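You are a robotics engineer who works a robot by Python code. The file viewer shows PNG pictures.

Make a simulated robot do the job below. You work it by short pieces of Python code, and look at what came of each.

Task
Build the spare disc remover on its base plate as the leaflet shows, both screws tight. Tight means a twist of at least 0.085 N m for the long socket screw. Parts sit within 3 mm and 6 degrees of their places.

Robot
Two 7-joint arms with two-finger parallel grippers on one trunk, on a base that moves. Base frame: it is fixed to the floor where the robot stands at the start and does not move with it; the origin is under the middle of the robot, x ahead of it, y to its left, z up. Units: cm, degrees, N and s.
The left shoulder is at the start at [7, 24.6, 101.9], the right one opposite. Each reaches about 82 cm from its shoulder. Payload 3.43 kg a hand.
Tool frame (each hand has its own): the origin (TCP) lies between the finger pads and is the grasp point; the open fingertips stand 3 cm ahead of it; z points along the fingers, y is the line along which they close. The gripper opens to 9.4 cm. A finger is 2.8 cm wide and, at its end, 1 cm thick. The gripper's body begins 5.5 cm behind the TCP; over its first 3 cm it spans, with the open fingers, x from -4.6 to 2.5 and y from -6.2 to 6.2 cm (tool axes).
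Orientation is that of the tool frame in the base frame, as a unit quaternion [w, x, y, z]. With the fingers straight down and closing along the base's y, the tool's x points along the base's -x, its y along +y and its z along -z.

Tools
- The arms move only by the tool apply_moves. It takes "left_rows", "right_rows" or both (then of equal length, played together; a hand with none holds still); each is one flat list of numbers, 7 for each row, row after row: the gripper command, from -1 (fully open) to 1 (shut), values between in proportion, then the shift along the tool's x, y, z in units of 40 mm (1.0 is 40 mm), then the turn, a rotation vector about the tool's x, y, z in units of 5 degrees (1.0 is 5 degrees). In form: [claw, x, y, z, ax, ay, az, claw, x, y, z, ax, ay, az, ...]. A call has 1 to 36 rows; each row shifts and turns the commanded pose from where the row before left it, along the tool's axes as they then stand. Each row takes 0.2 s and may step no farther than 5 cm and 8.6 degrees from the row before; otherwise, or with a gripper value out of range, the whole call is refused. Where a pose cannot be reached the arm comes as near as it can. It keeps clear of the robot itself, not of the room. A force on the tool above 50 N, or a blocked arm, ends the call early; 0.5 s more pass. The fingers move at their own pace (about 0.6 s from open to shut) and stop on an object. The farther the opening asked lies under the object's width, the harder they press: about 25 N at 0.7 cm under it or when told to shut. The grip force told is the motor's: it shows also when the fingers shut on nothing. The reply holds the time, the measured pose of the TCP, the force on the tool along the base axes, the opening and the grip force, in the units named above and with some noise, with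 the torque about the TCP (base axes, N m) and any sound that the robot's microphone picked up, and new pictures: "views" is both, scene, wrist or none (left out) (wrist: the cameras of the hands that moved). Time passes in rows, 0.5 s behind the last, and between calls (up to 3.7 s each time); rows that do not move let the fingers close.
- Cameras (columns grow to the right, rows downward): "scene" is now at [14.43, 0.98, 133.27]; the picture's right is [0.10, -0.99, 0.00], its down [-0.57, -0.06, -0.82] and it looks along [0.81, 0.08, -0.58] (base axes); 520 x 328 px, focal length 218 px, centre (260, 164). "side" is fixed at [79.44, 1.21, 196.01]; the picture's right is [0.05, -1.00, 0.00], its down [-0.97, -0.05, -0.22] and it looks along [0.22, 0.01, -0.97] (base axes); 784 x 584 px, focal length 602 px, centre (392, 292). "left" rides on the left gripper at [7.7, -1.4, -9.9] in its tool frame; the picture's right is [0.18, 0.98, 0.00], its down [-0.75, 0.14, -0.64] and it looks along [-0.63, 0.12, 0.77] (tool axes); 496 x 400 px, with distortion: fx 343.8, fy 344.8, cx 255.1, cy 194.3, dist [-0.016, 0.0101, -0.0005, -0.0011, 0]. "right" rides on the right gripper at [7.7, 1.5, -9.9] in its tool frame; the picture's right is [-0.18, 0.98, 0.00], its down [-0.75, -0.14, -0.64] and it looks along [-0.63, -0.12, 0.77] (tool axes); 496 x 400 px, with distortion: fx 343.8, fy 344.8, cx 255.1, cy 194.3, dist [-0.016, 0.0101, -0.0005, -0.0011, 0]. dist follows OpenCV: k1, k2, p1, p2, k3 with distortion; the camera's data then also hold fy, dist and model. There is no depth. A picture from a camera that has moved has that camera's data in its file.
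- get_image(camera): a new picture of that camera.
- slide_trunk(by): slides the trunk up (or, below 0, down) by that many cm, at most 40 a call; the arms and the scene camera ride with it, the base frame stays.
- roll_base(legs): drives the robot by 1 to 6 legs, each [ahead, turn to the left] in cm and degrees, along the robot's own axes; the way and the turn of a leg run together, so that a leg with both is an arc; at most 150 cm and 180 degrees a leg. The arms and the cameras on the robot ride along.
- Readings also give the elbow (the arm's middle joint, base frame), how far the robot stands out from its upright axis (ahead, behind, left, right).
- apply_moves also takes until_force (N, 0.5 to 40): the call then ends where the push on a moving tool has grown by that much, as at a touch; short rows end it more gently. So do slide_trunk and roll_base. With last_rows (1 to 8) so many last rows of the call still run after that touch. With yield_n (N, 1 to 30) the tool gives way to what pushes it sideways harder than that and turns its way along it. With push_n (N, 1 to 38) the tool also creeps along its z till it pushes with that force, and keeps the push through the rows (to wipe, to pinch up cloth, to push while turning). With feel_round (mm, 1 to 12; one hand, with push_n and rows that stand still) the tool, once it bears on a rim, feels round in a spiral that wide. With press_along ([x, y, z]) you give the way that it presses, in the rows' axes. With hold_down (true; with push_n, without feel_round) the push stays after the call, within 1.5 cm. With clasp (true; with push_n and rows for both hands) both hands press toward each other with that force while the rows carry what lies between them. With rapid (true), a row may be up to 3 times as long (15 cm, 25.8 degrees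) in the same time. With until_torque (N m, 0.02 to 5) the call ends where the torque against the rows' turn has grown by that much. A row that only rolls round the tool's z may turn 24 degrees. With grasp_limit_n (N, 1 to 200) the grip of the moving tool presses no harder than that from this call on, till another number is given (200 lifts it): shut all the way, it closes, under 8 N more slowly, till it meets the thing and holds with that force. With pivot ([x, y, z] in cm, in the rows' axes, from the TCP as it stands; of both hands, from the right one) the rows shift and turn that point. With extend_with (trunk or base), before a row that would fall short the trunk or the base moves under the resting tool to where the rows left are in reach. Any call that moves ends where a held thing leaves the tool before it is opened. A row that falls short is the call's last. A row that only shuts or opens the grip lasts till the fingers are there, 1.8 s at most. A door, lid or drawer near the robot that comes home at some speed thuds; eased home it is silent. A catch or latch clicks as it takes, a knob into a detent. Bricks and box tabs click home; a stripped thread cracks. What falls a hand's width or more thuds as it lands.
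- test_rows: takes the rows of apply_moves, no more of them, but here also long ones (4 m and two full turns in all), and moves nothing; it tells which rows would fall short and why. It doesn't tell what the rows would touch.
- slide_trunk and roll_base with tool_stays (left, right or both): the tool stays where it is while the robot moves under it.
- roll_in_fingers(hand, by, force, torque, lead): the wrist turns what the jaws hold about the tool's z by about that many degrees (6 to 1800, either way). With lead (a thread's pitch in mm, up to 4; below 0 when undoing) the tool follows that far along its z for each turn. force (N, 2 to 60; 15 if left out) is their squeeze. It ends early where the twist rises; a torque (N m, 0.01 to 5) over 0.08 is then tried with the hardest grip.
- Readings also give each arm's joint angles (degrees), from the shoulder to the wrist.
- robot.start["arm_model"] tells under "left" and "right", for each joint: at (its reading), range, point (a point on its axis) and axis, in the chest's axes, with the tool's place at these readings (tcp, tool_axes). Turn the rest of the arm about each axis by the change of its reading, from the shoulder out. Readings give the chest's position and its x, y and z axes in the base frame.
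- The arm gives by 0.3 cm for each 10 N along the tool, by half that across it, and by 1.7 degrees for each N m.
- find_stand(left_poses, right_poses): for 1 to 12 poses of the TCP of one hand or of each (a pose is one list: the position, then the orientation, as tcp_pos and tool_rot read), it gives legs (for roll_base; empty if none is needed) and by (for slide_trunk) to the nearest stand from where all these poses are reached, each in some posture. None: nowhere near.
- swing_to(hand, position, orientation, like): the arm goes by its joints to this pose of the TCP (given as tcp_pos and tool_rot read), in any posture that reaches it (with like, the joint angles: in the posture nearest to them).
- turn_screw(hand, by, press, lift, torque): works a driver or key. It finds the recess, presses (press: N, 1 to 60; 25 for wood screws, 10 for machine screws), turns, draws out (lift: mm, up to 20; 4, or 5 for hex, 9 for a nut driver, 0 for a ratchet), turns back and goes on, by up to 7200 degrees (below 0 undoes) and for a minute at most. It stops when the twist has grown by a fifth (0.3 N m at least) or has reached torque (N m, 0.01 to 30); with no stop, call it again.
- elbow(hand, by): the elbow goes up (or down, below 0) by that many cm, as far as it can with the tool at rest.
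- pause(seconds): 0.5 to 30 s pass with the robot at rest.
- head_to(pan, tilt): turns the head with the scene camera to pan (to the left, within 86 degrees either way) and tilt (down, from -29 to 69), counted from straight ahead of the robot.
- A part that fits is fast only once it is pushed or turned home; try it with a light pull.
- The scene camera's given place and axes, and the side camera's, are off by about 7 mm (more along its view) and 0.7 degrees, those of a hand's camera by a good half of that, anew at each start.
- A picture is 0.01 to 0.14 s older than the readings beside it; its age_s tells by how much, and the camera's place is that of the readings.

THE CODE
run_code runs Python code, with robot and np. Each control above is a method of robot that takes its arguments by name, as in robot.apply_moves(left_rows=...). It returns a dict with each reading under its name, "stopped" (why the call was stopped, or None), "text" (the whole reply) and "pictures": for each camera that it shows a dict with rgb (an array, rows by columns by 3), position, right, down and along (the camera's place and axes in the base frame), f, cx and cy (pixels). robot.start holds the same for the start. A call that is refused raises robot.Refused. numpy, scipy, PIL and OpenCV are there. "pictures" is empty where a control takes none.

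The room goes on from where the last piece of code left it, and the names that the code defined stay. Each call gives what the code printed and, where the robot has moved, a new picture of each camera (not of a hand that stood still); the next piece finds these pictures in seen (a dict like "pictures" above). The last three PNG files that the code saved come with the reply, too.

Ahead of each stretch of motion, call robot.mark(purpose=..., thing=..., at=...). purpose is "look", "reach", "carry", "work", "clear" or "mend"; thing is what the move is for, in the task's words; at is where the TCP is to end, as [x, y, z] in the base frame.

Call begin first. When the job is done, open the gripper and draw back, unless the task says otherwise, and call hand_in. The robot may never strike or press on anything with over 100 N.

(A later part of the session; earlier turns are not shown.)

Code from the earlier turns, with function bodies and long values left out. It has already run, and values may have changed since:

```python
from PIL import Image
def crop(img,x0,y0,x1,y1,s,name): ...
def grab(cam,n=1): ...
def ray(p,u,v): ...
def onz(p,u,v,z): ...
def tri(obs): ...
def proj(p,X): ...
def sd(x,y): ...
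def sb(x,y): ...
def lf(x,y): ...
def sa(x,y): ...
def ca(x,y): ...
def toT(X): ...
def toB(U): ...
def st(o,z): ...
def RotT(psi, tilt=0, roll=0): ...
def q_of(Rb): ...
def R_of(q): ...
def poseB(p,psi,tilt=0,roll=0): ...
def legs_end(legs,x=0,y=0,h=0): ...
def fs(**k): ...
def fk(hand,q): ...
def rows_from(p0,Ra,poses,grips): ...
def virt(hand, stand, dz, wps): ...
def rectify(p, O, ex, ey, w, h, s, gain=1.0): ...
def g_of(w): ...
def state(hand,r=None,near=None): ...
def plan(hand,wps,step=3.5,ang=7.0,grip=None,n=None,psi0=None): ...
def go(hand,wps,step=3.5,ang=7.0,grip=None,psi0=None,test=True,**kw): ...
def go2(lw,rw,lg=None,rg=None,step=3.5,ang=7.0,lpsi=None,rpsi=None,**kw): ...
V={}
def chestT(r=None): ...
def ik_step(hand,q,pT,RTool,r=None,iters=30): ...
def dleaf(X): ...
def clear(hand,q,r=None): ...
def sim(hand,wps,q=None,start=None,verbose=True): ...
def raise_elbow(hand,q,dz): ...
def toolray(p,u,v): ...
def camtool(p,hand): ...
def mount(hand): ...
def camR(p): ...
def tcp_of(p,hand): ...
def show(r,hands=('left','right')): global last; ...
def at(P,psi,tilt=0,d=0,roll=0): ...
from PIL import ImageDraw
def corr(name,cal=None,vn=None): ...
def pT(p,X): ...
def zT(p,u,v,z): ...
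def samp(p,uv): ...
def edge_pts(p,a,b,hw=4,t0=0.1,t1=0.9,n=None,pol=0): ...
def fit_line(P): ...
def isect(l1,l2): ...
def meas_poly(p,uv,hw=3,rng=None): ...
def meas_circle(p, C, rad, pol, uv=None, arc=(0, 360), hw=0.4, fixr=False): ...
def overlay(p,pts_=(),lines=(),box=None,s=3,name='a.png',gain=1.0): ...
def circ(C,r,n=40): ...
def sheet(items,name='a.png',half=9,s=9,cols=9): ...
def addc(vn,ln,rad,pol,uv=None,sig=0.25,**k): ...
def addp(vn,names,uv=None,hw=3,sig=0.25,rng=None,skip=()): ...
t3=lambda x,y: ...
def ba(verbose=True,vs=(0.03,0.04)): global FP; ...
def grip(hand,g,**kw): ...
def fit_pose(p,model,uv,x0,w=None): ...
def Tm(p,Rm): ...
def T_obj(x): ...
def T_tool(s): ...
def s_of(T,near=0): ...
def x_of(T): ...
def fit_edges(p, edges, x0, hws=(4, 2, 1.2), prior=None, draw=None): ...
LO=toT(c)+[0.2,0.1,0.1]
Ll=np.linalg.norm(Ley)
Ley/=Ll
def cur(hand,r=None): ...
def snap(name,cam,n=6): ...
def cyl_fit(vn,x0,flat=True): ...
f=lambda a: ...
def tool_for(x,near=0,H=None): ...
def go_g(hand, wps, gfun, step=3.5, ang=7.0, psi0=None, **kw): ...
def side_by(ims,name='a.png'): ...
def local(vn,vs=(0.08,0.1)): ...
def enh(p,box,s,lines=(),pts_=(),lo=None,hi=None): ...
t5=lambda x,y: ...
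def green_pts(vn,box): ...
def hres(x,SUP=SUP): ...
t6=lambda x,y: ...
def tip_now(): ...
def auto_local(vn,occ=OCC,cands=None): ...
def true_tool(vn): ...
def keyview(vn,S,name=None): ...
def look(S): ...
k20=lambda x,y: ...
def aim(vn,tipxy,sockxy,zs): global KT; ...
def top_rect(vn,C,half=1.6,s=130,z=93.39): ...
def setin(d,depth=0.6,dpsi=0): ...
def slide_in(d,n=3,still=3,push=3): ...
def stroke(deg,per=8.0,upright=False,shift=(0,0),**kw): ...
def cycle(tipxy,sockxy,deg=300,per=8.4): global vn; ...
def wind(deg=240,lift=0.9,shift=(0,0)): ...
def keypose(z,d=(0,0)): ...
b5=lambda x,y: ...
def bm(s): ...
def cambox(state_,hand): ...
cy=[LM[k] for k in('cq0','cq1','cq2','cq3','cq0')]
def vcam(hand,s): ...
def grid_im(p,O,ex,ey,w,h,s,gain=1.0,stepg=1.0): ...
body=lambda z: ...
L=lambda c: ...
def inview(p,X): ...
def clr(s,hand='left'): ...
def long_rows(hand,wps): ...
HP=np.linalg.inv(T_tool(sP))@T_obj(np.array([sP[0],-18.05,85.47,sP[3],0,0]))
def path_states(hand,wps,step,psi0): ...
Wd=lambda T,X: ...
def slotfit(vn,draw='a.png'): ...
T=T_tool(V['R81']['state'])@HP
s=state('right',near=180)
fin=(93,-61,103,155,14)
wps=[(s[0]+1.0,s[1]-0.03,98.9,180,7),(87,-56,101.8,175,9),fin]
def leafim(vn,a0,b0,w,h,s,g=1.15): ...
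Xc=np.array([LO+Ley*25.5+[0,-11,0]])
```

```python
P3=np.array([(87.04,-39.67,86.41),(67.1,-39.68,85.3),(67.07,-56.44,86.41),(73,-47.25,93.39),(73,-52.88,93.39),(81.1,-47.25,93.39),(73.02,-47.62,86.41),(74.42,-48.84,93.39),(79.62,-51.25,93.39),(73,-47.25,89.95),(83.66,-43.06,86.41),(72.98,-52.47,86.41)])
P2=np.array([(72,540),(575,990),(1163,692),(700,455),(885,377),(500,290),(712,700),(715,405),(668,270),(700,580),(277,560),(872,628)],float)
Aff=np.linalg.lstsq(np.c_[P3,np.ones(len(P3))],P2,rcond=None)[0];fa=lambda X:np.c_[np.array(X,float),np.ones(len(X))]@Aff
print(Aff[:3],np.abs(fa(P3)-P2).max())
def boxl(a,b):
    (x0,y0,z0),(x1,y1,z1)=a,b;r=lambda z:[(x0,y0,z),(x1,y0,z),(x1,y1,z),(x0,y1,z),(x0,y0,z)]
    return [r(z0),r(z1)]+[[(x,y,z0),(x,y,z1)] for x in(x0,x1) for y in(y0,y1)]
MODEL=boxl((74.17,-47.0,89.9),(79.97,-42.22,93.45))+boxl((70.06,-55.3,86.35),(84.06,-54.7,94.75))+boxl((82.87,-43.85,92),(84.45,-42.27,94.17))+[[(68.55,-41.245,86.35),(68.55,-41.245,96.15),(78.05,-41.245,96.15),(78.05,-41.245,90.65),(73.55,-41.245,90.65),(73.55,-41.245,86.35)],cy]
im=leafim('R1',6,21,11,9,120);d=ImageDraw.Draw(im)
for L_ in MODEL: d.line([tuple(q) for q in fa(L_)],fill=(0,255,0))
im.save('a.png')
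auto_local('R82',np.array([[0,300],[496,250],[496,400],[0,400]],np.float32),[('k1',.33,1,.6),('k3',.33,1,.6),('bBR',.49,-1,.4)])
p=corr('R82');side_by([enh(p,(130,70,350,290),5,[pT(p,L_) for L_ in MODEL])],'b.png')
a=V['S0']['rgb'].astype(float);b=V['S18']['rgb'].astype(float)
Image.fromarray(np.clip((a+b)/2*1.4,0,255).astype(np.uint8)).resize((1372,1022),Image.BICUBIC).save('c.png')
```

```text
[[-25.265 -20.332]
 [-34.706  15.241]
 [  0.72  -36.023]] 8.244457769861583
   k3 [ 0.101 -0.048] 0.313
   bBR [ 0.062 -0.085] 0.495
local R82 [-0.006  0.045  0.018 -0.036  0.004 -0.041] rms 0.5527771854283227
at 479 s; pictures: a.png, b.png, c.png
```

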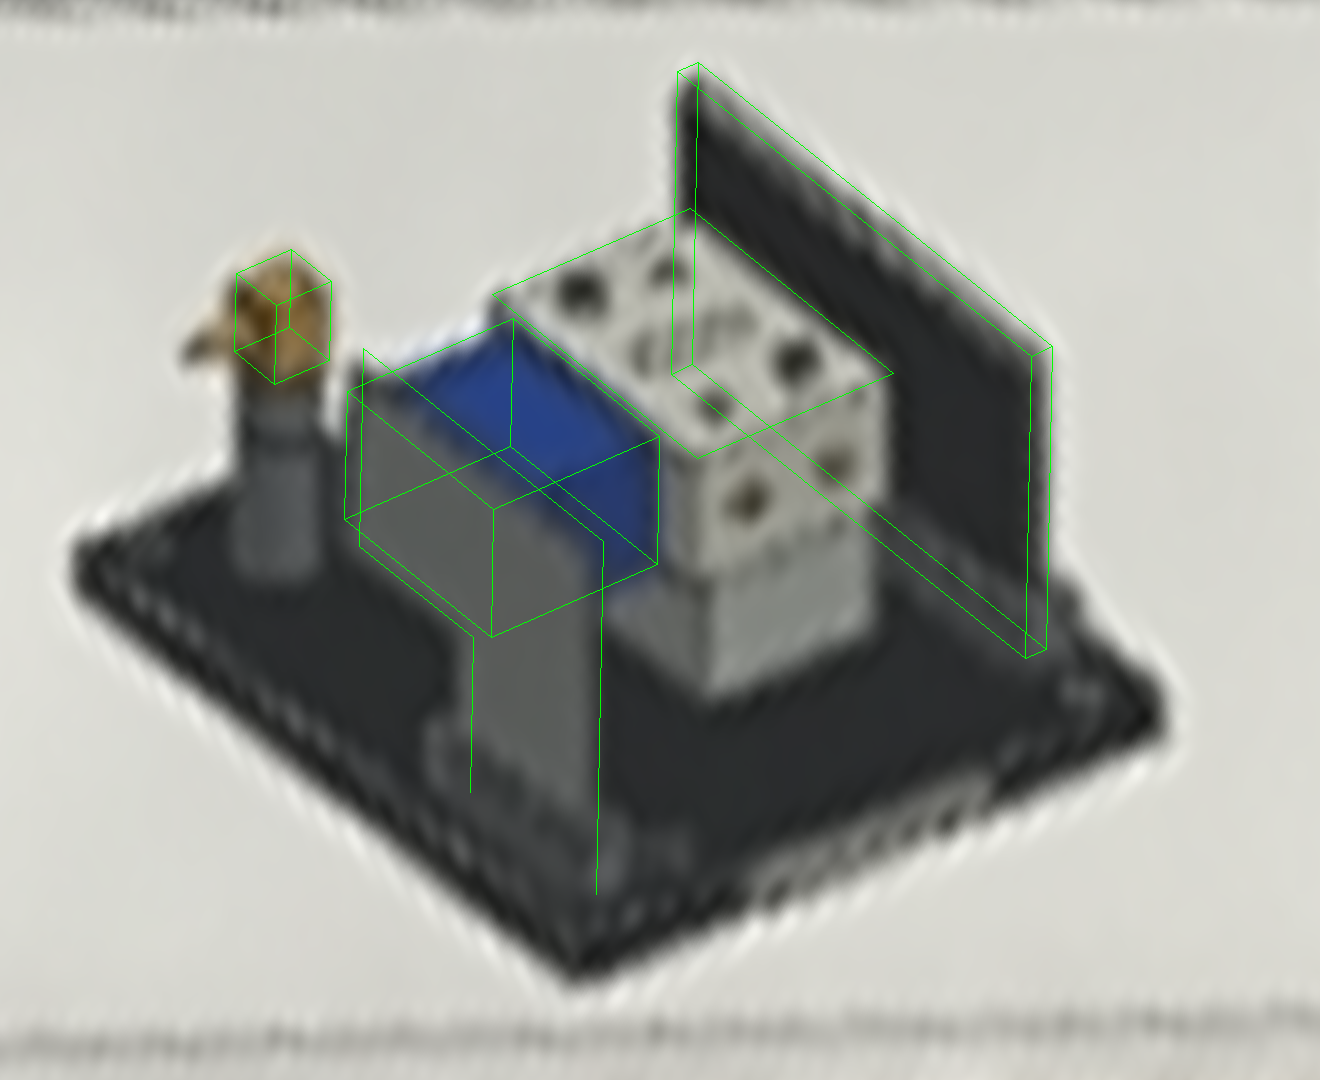

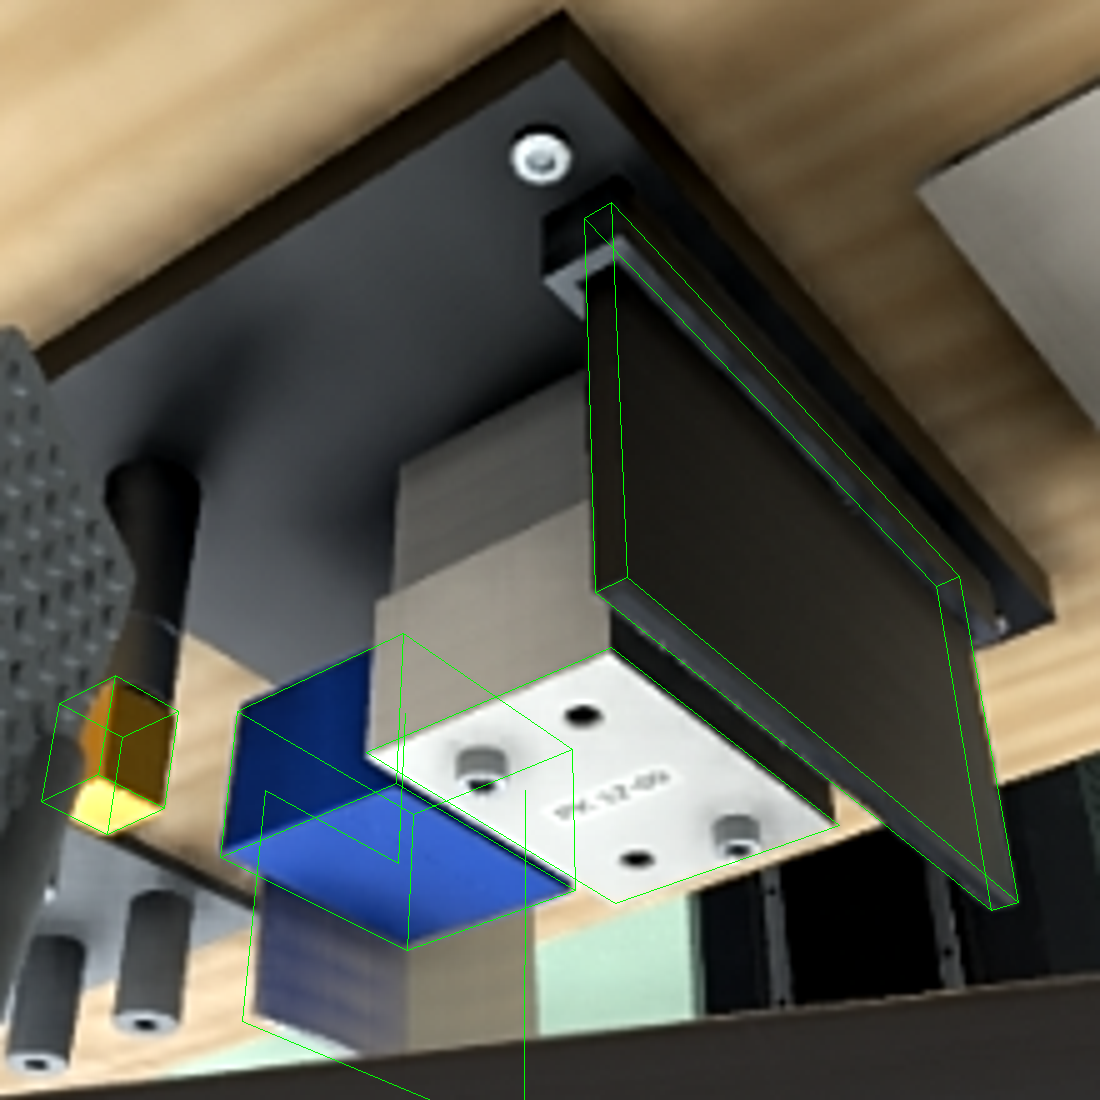

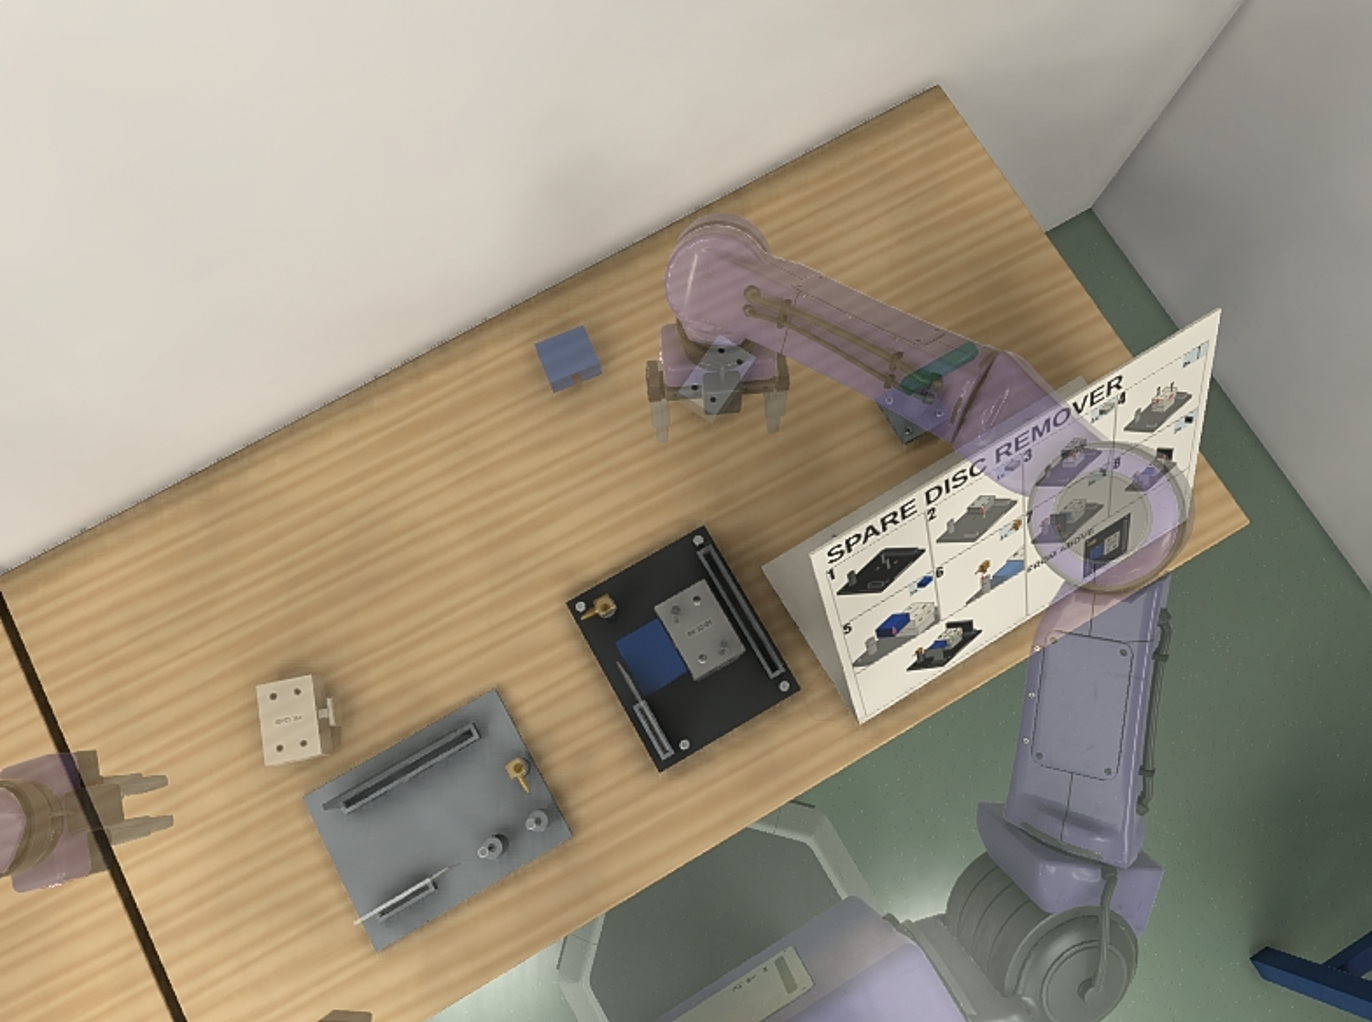

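```python
robot.mark(purpose='clear',thing='spare disc remover',at=list(toB(state('left')[:3])))
r=grip('left',-1.0)
snap('S19','side',10)
def cen(vn,z,u0,u1,v0,v1):
    a=rectify(corr(vn),(u1,v0,z),(0,-1,0),(-1,0,0),v0-v1,u1-u0,100).astype(float).mean((0,2));w=np.clip(a-(a.min()+0.65*(a.max()-a.min())),0,None);return v0-((np.arange(len(a))+.5)@w/w.sum())/100
vt=cen('S19',96.15,69.5,75.5,-40.8,-42.1)
a=rectify(corr('S11'),(73,-40.8,88),(0,-1,0),(-1,0,0),0.9,4,100).astype(float).mean((0,2));w=np.clip(a.min()+.4*(a.max()-a.min())-a,0,None);vs=-40.8-((np.arange(len(a))+.5)@w/w.sum())/100
lean=np.degrees(np.arctan((vs-vt)/(96.15-87.1)));print('top',vt,'slot',vs,'lean',lean,'offset at mid height',(vs-vt)*(91.25-87.1)/(96.15-87.1))
```

```text
t 479.6 stopped: None chest z 120.04
  left cam-pose [  86.978    0.102  103.34  -105.015   14.614   -0.012] read [ 86.915   0.098 103.48 ] F [-0.473  0.191 -0.1  ] M [ 0.028  0.006 -0.01 ] w 9.39 g 0.0
     q [125.9, 63.2, 47.9, 97.3, -33.8, -91.7, -54.6] elbow [ 57.464  16.572 127.4  ] {'upper': 54.1, 'fore': 61.1, 'body': 57.2, 'cam': 69.5}
  extra {'left_mean force': [0.1, -0.07, -0.17], 'right_mean force': [0.13, -0.18, -0.21], "left joints allow a turn about the tool's z of": [120.0, -290.0]}
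top -41.63073188053866 slot -41.26020991291373 lean 2.3444746077238925 offset at mid height 0.16990786360701277
at 480 s; pictures: scene, left, side
```

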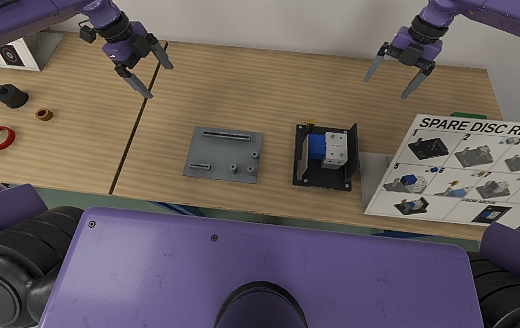

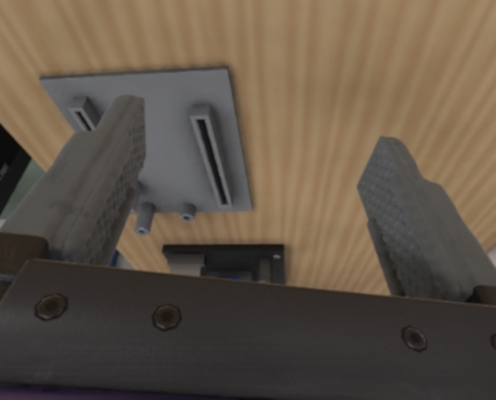

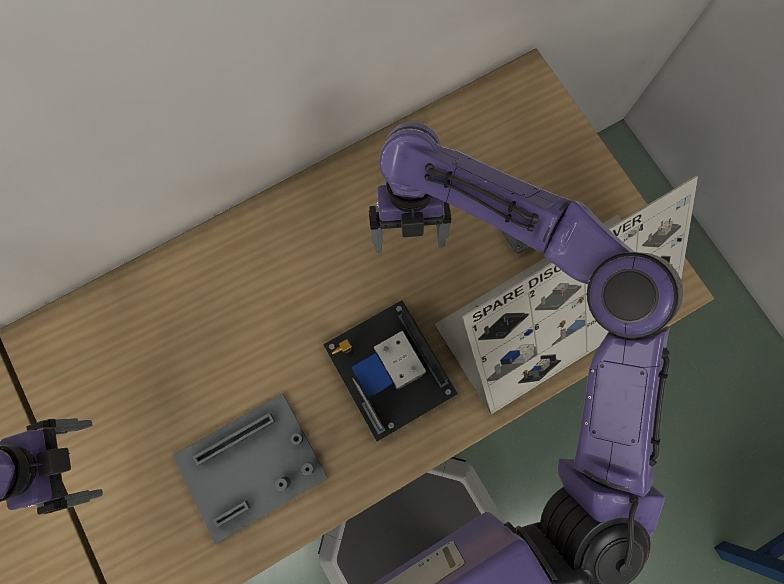

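Request:
hand_in()

```text
Handed in.
```

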